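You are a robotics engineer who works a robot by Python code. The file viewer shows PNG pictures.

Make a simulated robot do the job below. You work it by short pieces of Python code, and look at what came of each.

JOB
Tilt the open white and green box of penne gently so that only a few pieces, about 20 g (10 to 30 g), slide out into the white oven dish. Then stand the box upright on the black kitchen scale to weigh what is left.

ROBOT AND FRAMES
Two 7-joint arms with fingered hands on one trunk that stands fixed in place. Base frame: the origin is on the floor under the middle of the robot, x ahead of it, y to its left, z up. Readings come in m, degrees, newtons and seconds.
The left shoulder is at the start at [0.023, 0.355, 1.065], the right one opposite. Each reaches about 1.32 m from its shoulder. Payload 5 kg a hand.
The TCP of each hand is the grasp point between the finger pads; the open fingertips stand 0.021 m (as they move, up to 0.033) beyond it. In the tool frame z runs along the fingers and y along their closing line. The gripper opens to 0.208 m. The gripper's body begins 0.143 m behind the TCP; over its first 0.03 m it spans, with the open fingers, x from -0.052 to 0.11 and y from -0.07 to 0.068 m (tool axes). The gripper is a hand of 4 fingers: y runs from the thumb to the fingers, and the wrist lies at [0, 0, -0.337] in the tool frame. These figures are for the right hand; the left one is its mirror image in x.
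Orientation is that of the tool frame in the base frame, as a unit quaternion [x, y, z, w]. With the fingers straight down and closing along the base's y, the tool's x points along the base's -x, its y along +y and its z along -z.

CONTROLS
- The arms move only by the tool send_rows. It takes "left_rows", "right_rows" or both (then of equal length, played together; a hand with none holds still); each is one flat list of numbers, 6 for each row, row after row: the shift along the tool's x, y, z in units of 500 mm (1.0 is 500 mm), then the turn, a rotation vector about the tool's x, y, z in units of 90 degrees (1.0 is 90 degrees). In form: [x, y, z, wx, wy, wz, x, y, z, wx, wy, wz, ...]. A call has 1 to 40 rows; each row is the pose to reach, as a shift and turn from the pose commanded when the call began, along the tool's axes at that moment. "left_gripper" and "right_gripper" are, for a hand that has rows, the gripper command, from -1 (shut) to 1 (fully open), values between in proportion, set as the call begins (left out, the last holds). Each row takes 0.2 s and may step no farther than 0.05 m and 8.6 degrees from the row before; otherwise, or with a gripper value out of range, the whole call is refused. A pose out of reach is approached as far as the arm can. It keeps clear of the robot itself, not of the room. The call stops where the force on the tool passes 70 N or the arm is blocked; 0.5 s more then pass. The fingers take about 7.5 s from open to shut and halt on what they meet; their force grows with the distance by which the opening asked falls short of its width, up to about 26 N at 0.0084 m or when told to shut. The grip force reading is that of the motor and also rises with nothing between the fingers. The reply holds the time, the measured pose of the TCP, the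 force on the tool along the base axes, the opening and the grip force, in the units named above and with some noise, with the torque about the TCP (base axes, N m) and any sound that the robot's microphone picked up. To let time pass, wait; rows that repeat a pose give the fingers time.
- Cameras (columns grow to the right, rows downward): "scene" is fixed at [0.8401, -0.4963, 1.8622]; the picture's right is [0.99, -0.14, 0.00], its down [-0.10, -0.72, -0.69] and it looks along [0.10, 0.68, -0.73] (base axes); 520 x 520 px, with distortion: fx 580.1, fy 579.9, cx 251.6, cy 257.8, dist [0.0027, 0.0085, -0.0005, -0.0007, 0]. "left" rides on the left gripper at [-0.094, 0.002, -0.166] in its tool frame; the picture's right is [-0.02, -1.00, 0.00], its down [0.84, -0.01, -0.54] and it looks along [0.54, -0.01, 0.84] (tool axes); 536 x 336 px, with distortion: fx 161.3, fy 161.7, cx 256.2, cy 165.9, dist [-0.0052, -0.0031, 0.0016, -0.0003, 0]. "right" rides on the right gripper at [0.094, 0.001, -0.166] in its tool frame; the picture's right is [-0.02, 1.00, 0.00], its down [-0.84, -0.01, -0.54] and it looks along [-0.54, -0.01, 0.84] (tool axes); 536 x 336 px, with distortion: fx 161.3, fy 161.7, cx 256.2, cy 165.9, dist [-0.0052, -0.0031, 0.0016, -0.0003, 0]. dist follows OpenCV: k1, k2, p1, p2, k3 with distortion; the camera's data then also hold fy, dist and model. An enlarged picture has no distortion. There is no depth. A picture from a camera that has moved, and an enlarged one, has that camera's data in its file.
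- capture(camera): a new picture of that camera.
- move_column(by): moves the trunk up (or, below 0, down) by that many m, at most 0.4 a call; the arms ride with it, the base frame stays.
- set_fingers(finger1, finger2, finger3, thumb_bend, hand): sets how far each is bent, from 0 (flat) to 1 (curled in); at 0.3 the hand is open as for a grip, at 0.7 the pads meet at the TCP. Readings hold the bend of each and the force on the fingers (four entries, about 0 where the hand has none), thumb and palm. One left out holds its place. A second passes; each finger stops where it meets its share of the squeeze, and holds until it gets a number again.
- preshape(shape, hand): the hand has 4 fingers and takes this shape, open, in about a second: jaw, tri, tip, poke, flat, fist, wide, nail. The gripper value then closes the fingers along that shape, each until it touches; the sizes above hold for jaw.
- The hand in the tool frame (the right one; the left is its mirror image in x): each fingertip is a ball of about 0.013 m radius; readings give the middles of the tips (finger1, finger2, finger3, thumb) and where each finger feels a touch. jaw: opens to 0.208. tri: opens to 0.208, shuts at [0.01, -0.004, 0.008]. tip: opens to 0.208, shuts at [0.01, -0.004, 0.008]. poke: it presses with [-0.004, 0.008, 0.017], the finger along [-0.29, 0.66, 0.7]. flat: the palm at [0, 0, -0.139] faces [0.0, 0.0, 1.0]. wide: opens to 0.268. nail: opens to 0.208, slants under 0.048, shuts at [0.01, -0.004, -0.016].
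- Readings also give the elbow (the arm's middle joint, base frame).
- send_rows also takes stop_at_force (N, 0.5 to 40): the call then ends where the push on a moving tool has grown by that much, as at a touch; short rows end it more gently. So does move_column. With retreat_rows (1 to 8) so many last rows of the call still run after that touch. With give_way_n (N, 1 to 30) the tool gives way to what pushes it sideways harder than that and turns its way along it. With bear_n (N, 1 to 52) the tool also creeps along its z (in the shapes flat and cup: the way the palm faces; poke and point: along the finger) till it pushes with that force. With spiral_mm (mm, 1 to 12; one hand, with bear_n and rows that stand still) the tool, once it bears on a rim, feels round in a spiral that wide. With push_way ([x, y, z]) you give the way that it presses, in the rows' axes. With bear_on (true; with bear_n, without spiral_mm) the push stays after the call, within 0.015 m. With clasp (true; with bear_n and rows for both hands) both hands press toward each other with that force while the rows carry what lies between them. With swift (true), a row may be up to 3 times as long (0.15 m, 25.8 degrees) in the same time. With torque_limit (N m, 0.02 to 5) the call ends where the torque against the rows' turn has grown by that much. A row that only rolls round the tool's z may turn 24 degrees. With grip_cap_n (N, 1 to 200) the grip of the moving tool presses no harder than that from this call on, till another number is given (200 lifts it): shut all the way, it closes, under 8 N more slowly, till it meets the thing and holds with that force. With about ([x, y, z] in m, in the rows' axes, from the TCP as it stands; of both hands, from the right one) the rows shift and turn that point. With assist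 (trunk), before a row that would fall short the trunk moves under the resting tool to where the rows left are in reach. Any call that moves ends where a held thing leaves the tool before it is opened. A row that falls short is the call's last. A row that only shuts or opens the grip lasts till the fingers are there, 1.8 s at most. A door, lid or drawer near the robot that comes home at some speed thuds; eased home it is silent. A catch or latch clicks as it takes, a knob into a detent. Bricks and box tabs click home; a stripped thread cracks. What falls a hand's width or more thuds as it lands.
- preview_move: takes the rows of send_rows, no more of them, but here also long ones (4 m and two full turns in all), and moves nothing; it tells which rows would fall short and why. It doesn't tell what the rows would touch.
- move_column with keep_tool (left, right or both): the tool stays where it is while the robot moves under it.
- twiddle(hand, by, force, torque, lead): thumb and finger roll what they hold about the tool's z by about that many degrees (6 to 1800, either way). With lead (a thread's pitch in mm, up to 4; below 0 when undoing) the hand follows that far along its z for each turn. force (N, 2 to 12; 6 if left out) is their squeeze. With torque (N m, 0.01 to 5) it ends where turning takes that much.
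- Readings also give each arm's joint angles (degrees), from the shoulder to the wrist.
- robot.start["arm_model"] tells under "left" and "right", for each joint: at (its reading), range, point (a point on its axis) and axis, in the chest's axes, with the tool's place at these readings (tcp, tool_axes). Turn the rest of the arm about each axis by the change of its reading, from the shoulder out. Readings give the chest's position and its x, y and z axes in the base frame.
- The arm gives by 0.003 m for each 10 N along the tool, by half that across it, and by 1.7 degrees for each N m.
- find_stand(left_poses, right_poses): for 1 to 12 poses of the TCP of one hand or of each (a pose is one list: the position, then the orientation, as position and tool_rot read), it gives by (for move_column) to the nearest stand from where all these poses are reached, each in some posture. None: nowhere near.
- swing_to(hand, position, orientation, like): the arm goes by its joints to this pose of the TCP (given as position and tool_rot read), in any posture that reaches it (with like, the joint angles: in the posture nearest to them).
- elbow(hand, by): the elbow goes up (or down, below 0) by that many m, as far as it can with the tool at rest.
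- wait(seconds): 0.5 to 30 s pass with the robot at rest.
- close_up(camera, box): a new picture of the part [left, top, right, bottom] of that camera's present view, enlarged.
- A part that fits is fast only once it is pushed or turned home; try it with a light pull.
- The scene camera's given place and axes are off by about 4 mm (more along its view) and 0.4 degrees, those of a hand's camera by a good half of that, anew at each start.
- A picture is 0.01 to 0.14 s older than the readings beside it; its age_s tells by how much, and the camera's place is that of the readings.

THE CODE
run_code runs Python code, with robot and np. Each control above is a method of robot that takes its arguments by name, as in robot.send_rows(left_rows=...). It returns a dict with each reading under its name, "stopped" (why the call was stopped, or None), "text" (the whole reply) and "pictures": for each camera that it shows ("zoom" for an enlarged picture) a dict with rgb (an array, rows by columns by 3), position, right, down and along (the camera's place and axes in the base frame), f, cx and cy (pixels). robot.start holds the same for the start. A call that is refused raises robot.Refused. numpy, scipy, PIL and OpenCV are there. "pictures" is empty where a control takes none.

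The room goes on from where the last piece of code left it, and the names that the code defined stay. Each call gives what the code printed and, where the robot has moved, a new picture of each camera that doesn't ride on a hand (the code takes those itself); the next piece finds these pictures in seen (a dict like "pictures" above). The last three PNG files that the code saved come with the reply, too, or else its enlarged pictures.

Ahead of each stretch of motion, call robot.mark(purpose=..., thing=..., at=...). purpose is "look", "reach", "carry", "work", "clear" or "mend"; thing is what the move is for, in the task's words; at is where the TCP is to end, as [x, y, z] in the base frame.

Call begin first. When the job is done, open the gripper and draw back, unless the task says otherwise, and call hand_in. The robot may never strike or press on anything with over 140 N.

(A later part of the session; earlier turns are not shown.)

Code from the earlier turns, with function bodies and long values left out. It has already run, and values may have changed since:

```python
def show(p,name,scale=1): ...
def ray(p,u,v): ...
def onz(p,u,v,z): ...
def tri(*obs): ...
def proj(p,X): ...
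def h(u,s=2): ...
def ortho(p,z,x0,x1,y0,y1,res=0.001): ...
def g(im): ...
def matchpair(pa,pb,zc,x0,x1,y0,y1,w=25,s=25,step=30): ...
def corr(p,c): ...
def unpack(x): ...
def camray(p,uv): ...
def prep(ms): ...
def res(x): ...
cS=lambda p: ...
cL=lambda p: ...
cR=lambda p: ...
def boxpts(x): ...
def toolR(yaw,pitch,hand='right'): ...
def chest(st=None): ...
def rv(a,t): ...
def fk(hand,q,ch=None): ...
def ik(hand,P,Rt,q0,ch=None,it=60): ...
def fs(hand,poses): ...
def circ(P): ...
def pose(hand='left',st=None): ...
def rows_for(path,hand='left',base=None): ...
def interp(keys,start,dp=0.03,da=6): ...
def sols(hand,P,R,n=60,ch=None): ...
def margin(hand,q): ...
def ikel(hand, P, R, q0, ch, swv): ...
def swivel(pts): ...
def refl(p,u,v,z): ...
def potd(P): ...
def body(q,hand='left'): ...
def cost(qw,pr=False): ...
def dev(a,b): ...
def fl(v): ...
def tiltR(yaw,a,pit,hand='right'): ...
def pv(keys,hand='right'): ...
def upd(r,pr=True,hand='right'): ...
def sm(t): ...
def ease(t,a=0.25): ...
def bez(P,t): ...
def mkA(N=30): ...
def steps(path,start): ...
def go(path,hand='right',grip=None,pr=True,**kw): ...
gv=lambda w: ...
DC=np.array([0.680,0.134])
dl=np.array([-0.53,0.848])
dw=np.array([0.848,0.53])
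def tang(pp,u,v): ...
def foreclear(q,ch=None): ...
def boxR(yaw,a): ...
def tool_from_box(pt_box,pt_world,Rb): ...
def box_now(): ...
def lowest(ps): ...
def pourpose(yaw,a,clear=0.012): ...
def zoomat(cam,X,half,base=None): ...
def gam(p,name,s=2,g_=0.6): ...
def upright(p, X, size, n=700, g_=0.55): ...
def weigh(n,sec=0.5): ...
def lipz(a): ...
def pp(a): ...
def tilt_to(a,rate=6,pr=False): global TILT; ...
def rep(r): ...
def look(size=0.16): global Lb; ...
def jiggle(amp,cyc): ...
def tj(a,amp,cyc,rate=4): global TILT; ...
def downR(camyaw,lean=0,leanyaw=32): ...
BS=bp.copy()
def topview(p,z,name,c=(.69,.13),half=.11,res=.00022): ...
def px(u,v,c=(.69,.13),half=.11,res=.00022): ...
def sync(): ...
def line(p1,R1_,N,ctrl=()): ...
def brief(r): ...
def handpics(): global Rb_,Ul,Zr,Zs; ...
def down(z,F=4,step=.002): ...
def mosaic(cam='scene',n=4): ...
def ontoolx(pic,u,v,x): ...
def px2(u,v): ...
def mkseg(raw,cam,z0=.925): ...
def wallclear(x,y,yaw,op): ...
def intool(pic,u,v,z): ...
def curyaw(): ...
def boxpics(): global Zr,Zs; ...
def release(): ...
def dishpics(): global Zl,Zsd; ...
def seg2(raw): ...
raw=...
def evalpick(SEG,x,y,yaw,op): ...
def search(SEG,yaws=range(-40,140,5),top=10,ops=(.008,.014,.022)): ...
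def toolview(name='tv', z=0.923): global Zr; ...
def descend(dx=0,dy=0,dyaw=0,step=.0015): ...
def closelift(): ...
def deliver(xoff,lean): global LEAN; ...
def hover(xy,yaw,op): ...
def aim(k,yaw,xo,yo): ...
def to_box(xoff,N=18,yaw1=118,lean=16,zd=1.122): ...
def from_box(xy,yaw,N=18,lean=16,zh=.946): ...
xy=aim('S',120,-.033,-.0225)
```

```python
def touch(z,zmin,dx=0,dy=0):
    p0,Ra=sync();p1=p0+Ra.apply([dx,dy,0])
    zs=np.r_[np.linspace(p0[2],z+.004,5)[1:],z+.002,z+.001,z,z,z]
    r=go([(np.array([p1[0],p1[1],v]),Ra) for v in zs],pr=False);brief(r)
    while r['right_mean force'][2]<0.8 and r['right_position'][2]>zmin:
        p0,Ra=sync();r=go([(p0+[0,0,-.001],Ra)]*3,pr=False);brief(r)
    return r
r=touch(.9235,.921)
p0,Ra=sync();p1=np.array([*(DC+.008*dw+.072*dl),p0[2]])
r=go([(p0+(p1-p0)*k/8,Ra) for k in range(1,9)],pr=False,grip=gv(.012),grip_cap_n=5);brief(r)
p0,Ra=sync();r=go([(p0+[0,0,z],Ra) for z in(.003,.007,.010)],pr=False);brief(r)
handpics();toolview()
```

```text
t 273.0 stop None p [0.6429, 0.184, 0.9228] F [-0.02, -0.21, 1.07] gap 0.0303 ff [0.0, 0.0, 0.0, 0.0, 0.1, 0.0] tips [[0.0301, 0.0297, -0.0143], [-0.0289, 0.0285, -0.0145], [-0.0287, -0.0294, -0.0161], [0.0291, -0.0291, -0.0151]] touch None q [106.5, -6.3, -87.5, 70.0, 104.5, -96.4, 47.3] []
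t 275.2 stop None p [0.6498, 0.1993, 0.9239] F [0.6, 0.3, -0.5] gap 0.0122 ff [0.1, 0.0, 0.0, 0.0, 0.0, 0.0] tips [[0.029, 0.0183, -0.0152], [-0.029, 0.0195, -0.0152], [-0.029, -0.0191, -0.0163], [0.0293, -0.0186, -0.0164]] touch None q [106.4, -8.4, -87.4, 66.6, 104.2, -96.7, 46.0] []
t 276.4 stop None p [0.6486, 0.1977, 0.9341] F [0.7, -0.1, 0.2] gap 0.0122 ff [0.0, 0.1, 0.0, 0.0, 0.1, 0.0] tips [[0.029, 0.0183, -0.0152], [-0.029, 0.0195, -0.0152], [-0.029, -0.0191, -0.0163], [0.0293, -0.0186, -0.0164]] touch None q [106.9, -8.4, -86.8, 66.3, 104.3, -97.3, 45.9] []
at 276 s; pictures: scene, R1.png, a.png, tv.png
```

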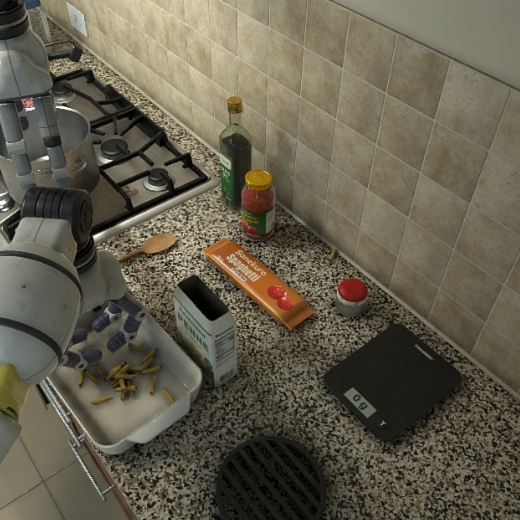

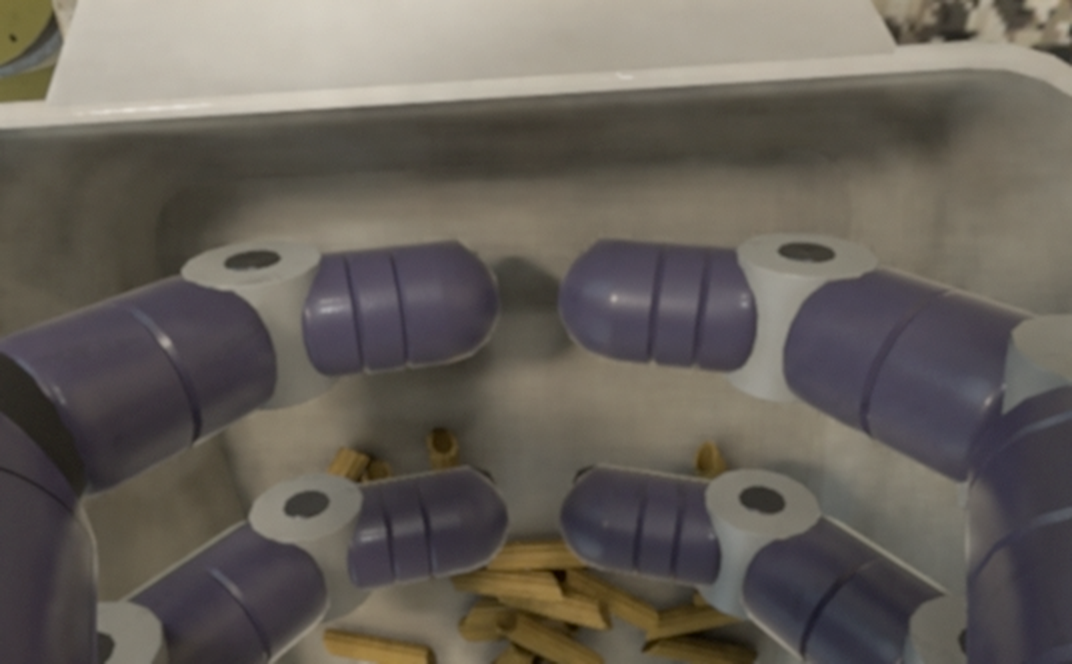

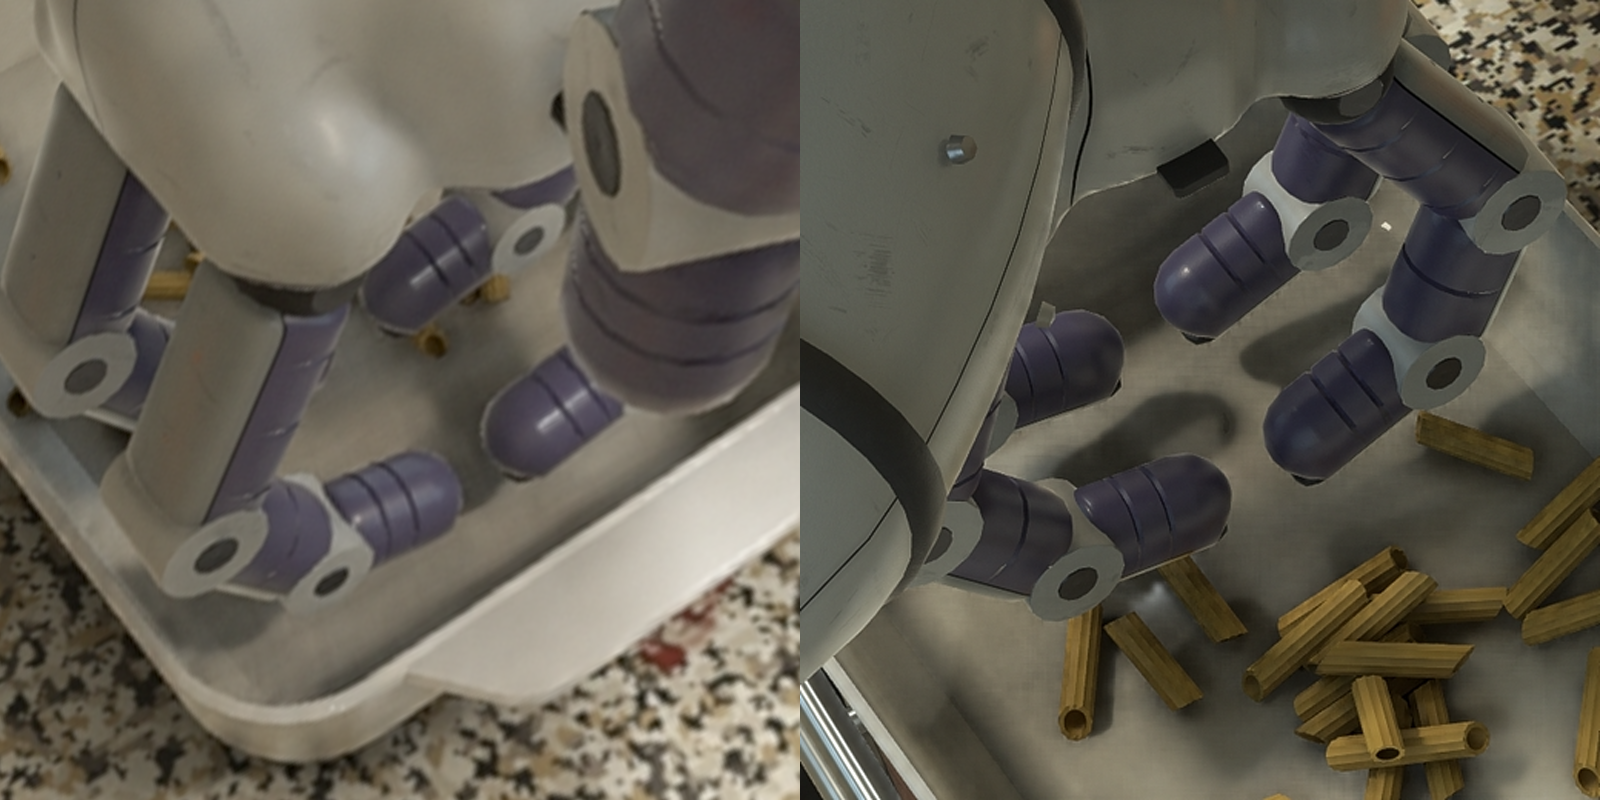

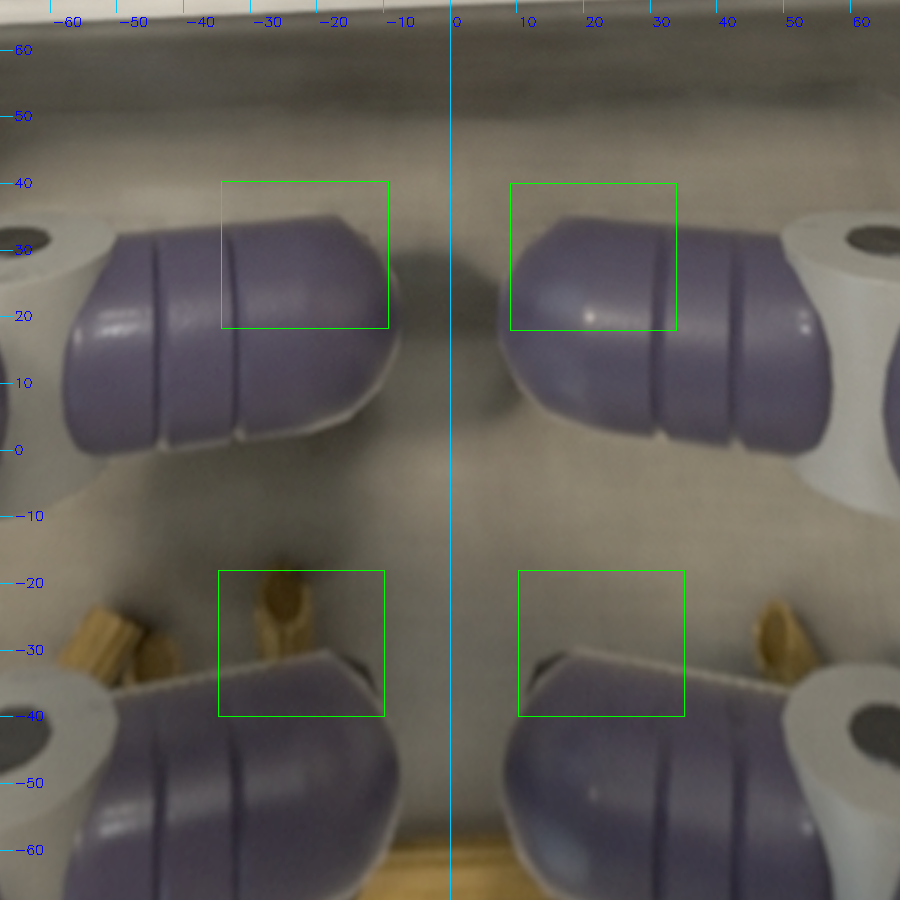

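```python
p0,Ra=sync();p1=p0+Ra.apply([-.002,-.0135,0]);print(wallclear(p1[0],p1[1],121,.028))
r=go(line(p1,downR(121),3),pr=False,grip=gv(.028),grip_cap_n=200);brief(r)
descend()
```

```text
0.000814296682549065
t 277.5 stop None p [0.6395, 0.189, 0.9345] F [0.3, 0.7, -0.8] gap 0.0271 ff [0.0, 0.0, 0.0, 0.1, 0.0, 0.0] tips [[0.0295, 0.0276, -0.0162], [-0.0283, 0.0262, -0.0152], [-0.0284, -0.0262, -0.0156], [0.0289, -0.0266, -0.0156]] touch None q [107.3, -6.9, -87.2, 69.5, 105.0, -96.6, 46.7] []
t 280.7 stop stopped in row 13 (right hand): the force on the tool changed by as much as was asked; the commanded pose now lies on the row's line, as far along as the tool got p [0.6387, 0.19, 0.9162] F [0.0, 0.3, 1.4] gap 0.0282 ff [0.1, 0.2, 0.6, 0.0, 0.1, 0.0] tips [[0.0295, 0.0276, -0.0162], [-0.0292, 0.0268, -0.0156], [-0.0292, -0.0273, -0.0145], [0.0289, -0.0266, -0.0156]] touch [None, None, [-0.0235, -0.0204, -0.0032], None] q [106.2, -6.8, -87.6, 70.3, 104.2, -95.9, 47.2] ["stopped in row 13 (right hand): the force on the tool changed by as much as was asked; the commanded pose now lies on the row's line, as far along as the tool got"]
at 284 s; pictures: scene, R1.png, a.png, tv.png
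```

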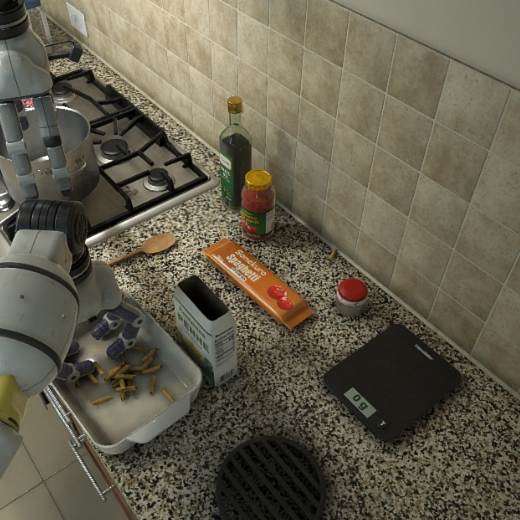

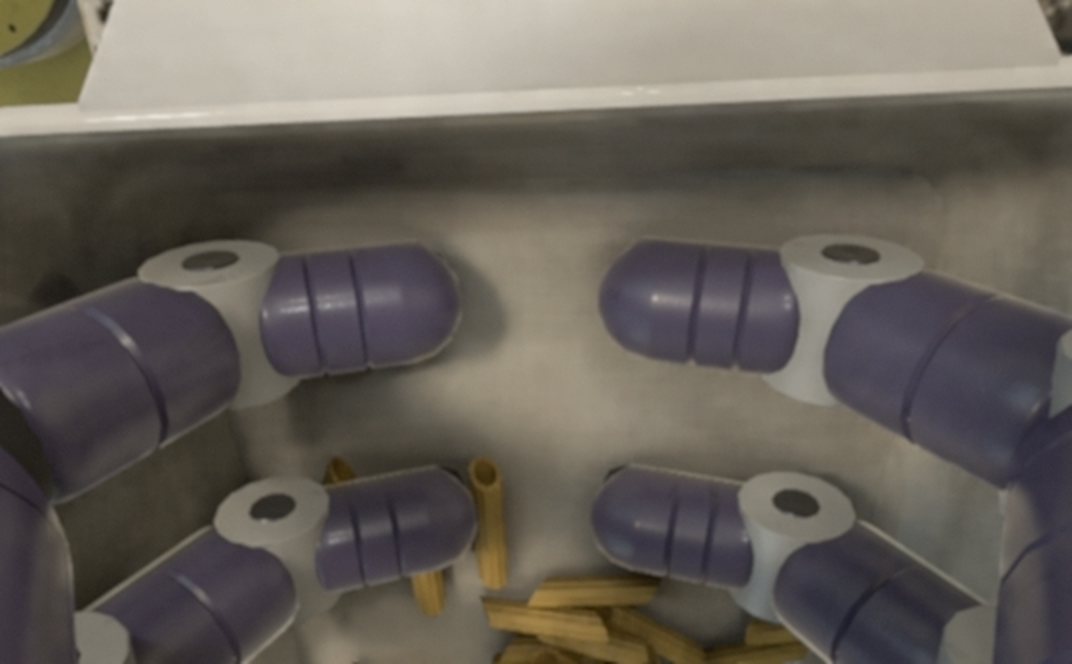

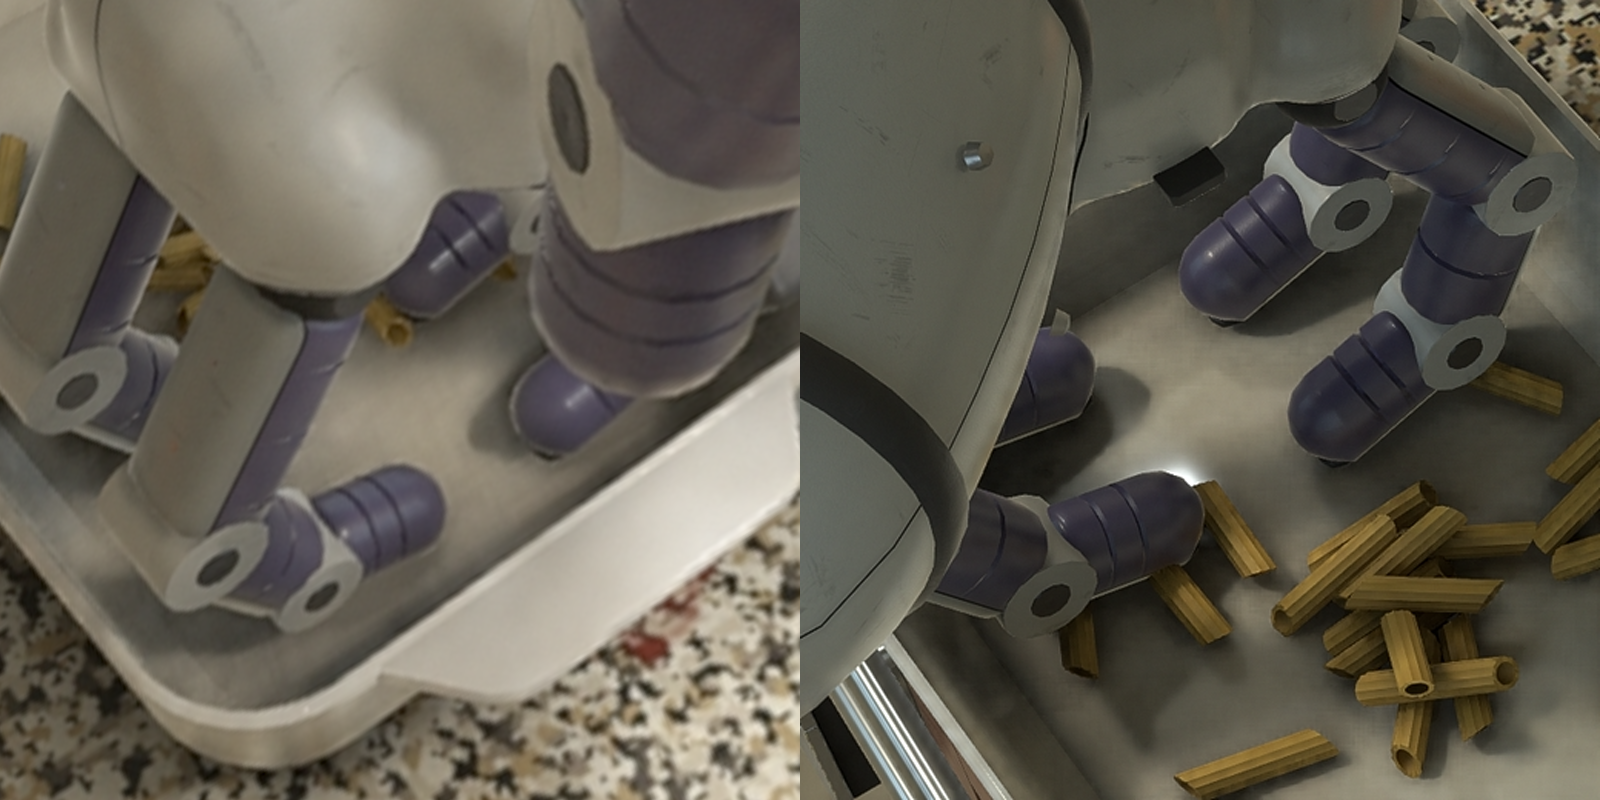

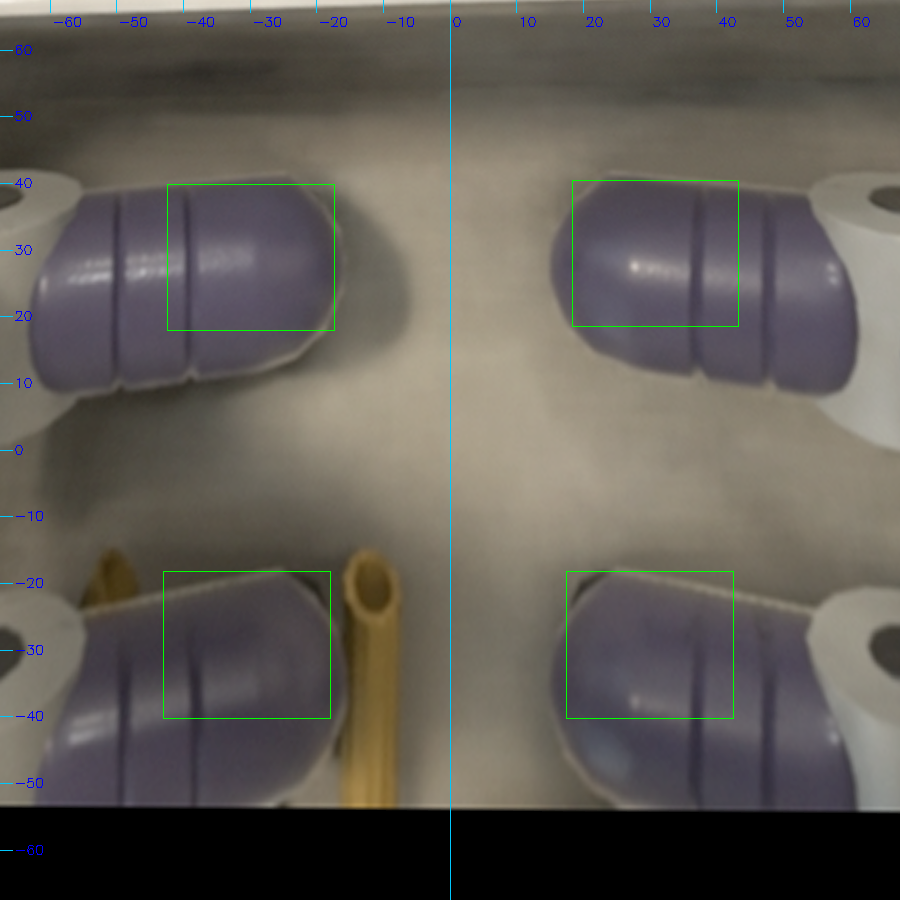

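```python
p0,Ra=sync()
r=go([(p0+Ra.apply([-.006*k/3,0,0])+[0,0,.0008],Ra) for k in range(1,4)],pr=False);brief(r)
toolview('b')
closelift()
```

```text
t 288.3 stop None p [0.641, 0.1837, 0.9174] F [0.1, 1.3, 0.7] gap 0.0283 ff [0.0, 0.0, 0.1, 0.0, 0.0, 0.0] tips [[0.0295, 0.0276, -0.0162], [-0.0292, 0.0268, -0.0156], [-0.0282, -0.0268, -0.0157], [0.0289, -0.0266, -0.0156]] touch None q [106.1, -6.3, -87.5, 70.4, 104.2, -96.1, 46.9] []
t 290.9 stop None p [0.643, 0.1835, 0.9199] F [0.11, -0.04, 0.79] gap 0.0 ff [0.0, 0.1, 0.0, 0.0, 0.1, 0.0] tips [[0.0288, 0.0099, -0.014], [-0.029, 0.0114, -0.0133], [-0.0289, -0.0104, -0.0137], [0.0287, -0.011, -0.015]] touch None q [106.2, -6.3, -87.5, 70.4, 104.1, -96.1, 46.8] []
t 293.4 stop None p [0.6411, 0.1835, 0.956] F [1.0, -1.6, 0.2] gap 0.0 ff [0.1, 0.0, 0.0, 0.1, 0.0, 0.0] tips [[0.0288, 0.0099, -0.014], [-0.0288, 0.011, -0.0136], [-0.0289, -0.0104, -0.0137], [0.0287, -0.011, -0.015]] touch None q [107.9, -6.8, -85.5, 68.4, 105.1, -98.6, 46.0] []
at 296 s; pictures: scene, b.png, R1.png, a.png
```

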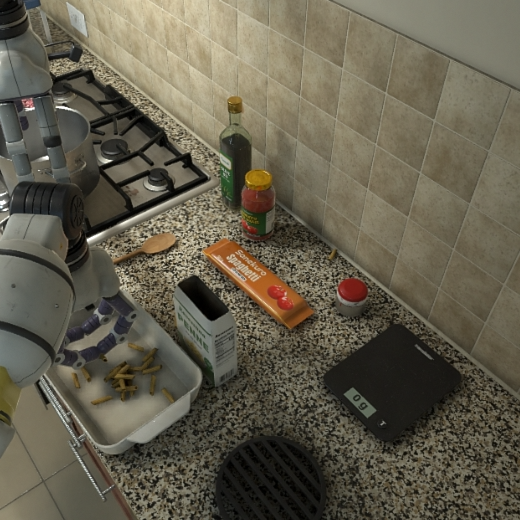

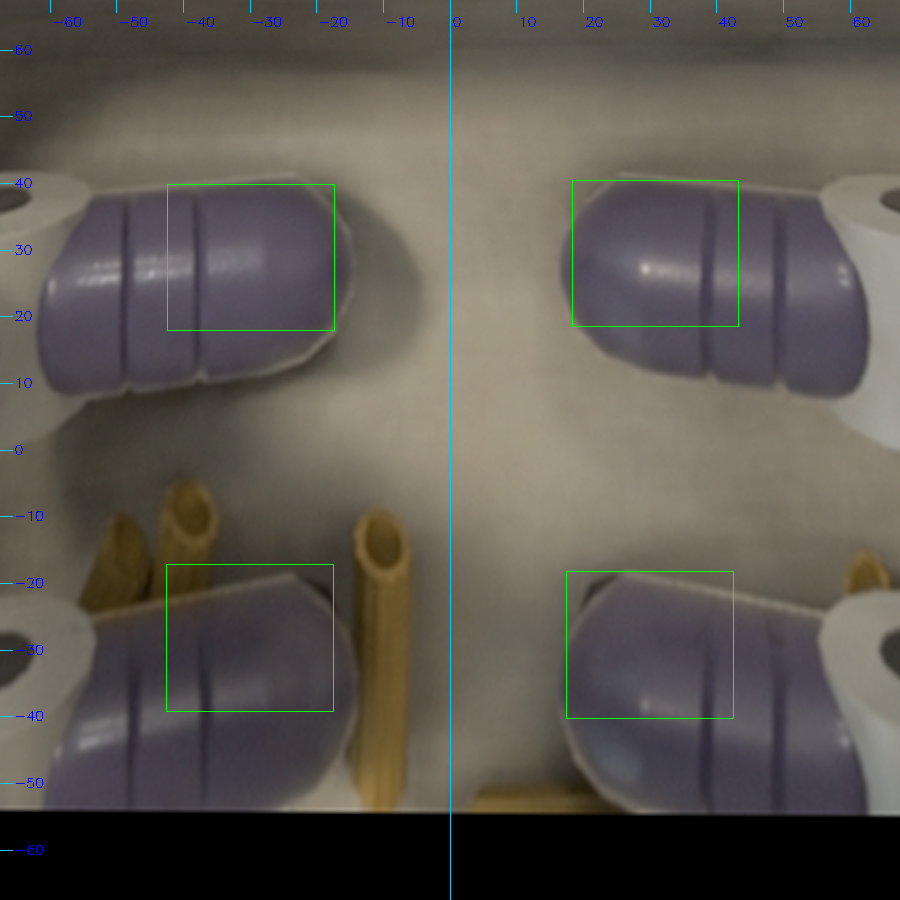

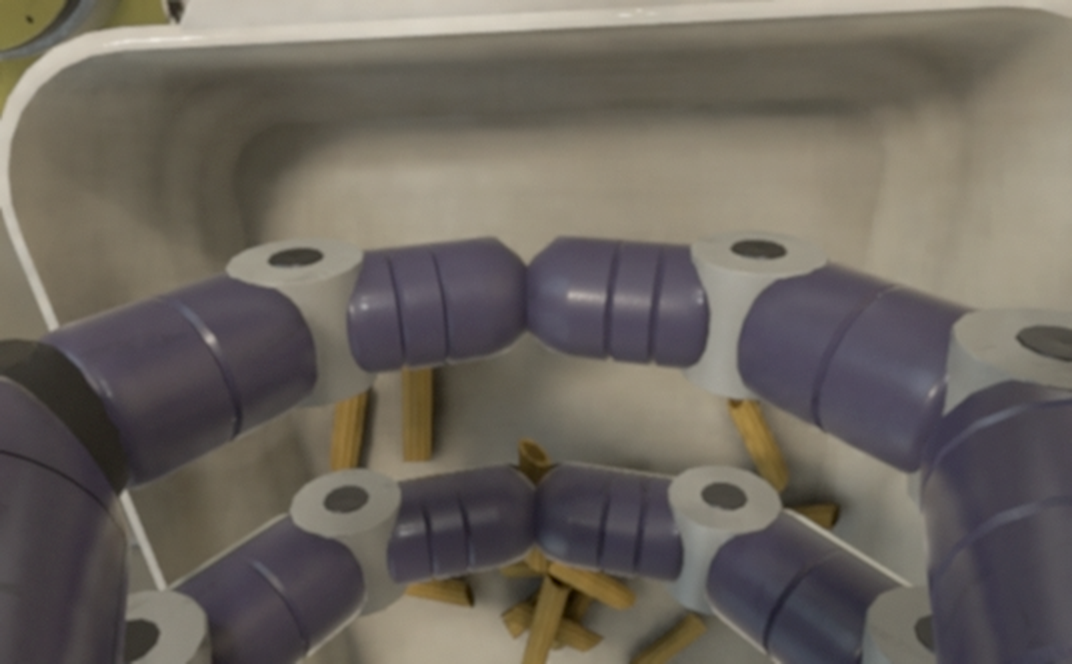

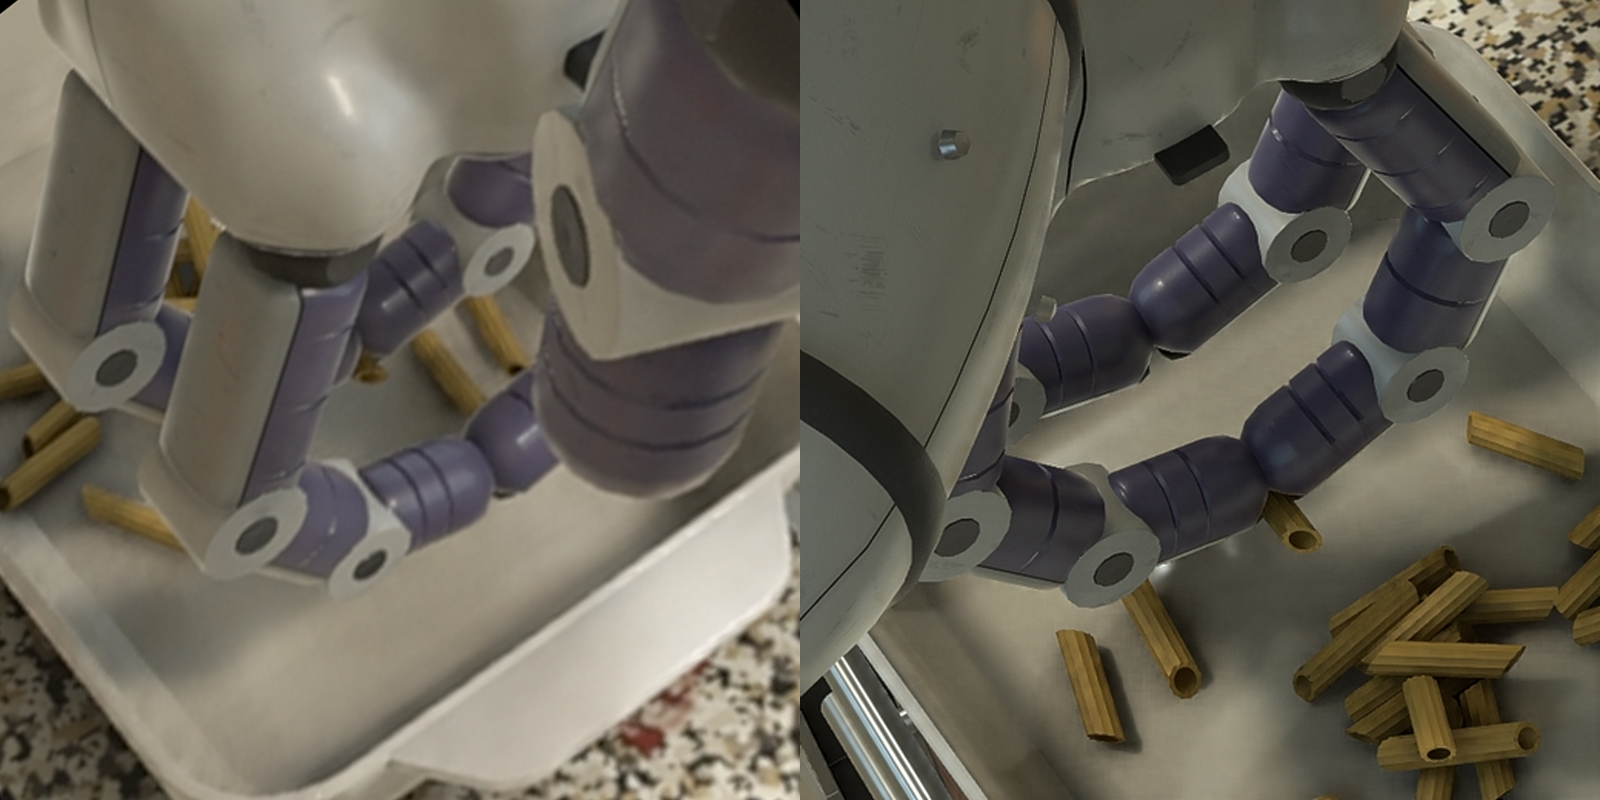

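```python
deliver(-.022,19)
```

```text
(np.float64(0.03350296512802285), np.float64(1.976698947014327)) every row is in reach
t 303.5 stop None p [0.8428, 0.1607, 1.1235] F [-0.3, 0.1, 0.2] gap 0.0 ff [0.0, 0.0, 0.0, 0.0, 0.1, 0.0] tips [[0.0288, 0.0099, -0.014], [-0.0288, 0.011, -0.0136], [-0.0289, -0.0104, -0.0137], [0.0287, -0.011, -0.015]] touch None q [116.2, -9.3, -84.3, 42.8, 97.9, -92.2, 26.3] []
t 305.9 stop None p [0.8428, 0.161, 1.1234] F [0.2, 0.12, -0.21] gap 0.0155 ff [0.0, 0.0, 0.0, 0.0, 0.0, 0.0] tips [[0.0294, 0.0198, -0.0169], [-0.029, 0.0216, -0.0154], [-0.0291, -0.0211, -0.0156], [0.0295, -0.0204, -0.0158]] touch None q [116.1, -9.3, -84.3, 42.8, 97.9, -92.1, 26.3] []
at 309 s; pictures: scene, box.png, b.png, a.png
```

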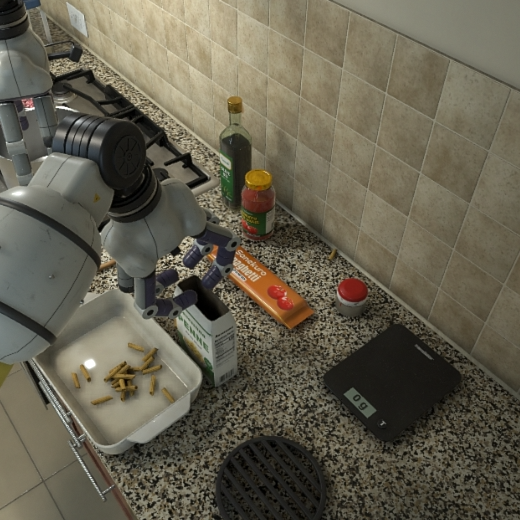

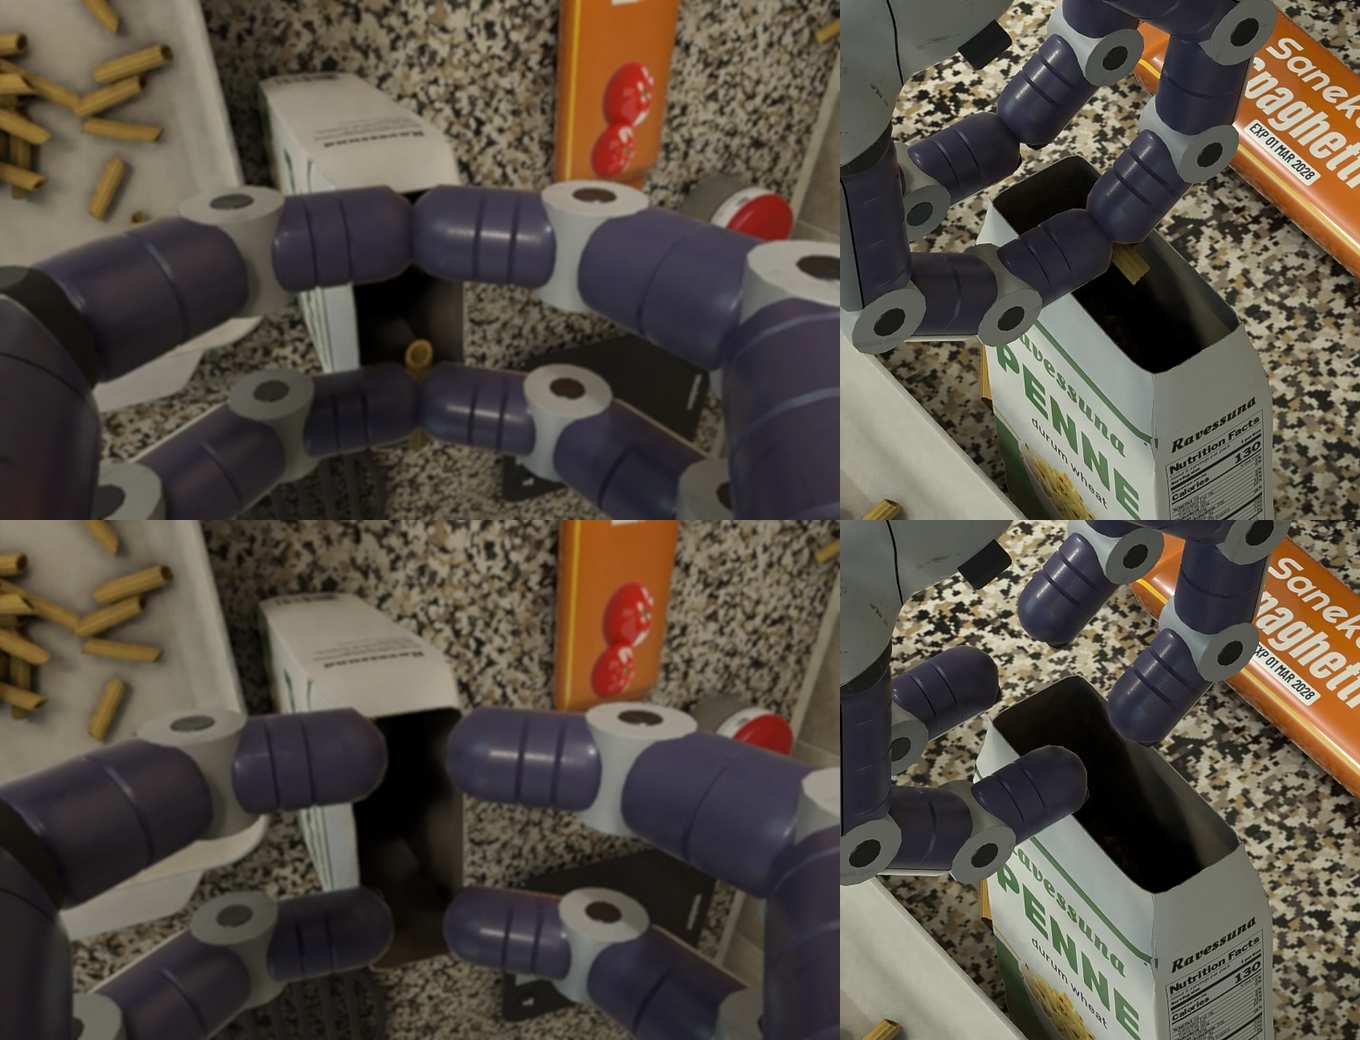

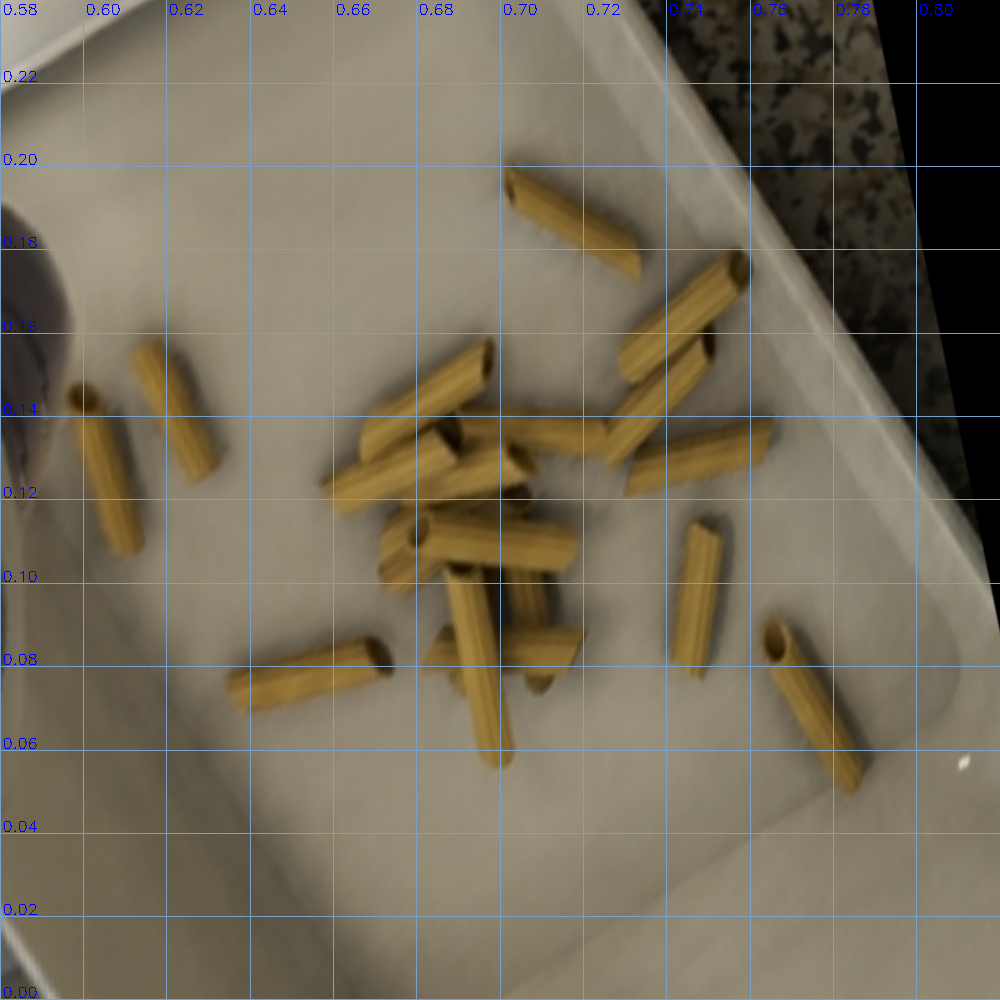

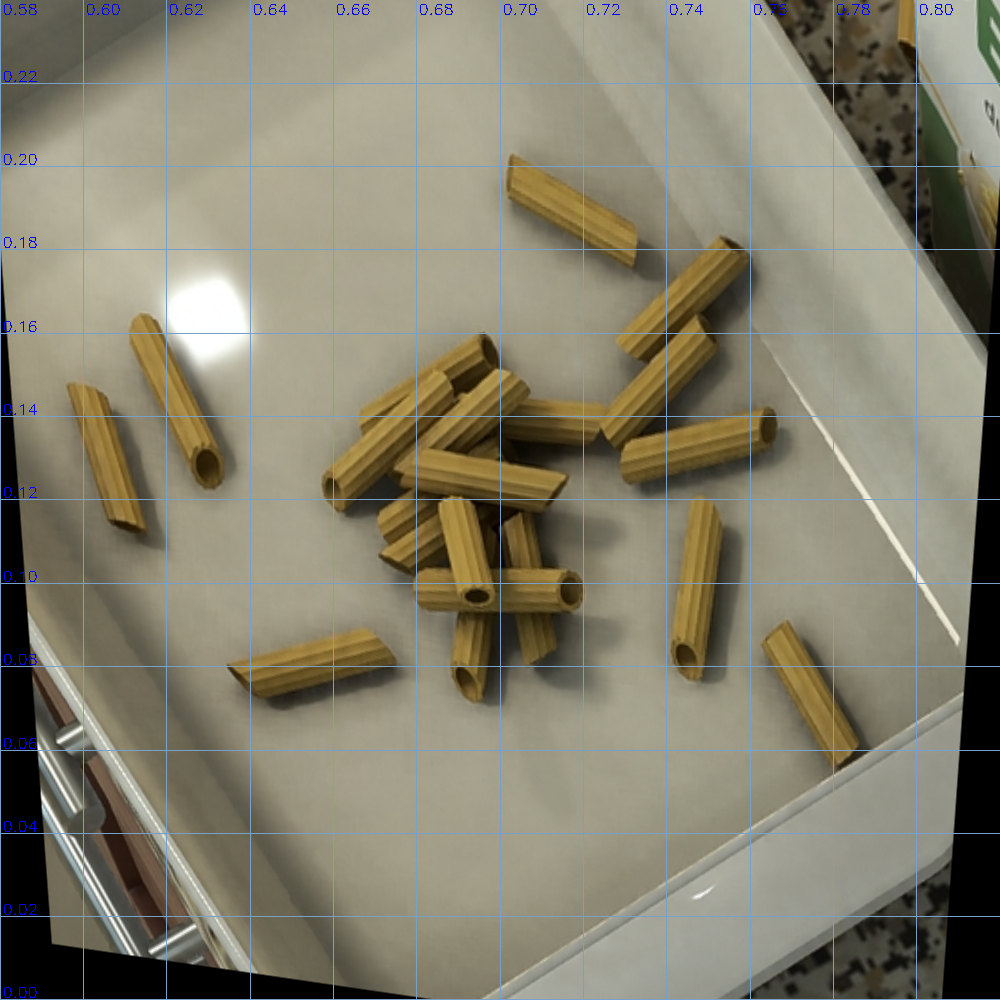

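```python
raw.pop('S');raw.update({'T':(142,322,210,478,0,0),'A':(85,390,128,525,0,0)})
SEG=seg2(raw);c=SEG['T'][5,:2];print((c-DC)@dw,(c-DC)@dl)
xy=DC-.001*dw+((c-DC)@dl+.029)*dl
hover(xy,122,.042)
```

```text
-0.04140148000000008 0.03613540000000003
(np.float64(0.035929425931862956), np.float64(1.98894616289428)) every row is in reach wall -4.339569307523772e-06
t 313.5 stop None p [0.6444, 0.1884, 0.9428] F [0.2, -0.7, 0.4] gap 0.0407 ff [0.1, 0.0, 0.0, 0.0, 0.0, 0.0] tips [[0.0294, 0.0337, -0.0169], [-0.0292, 0.0342, -0.0159], [-0.0285, -0.0345, -0.0167], [0.029, -0.034, -0.016]] touch None q [107.0, -7.2, -85.9, 68.1, 104.3, -97.9, 44.9] []
at 314 s; pictures: scene, tv.png
```

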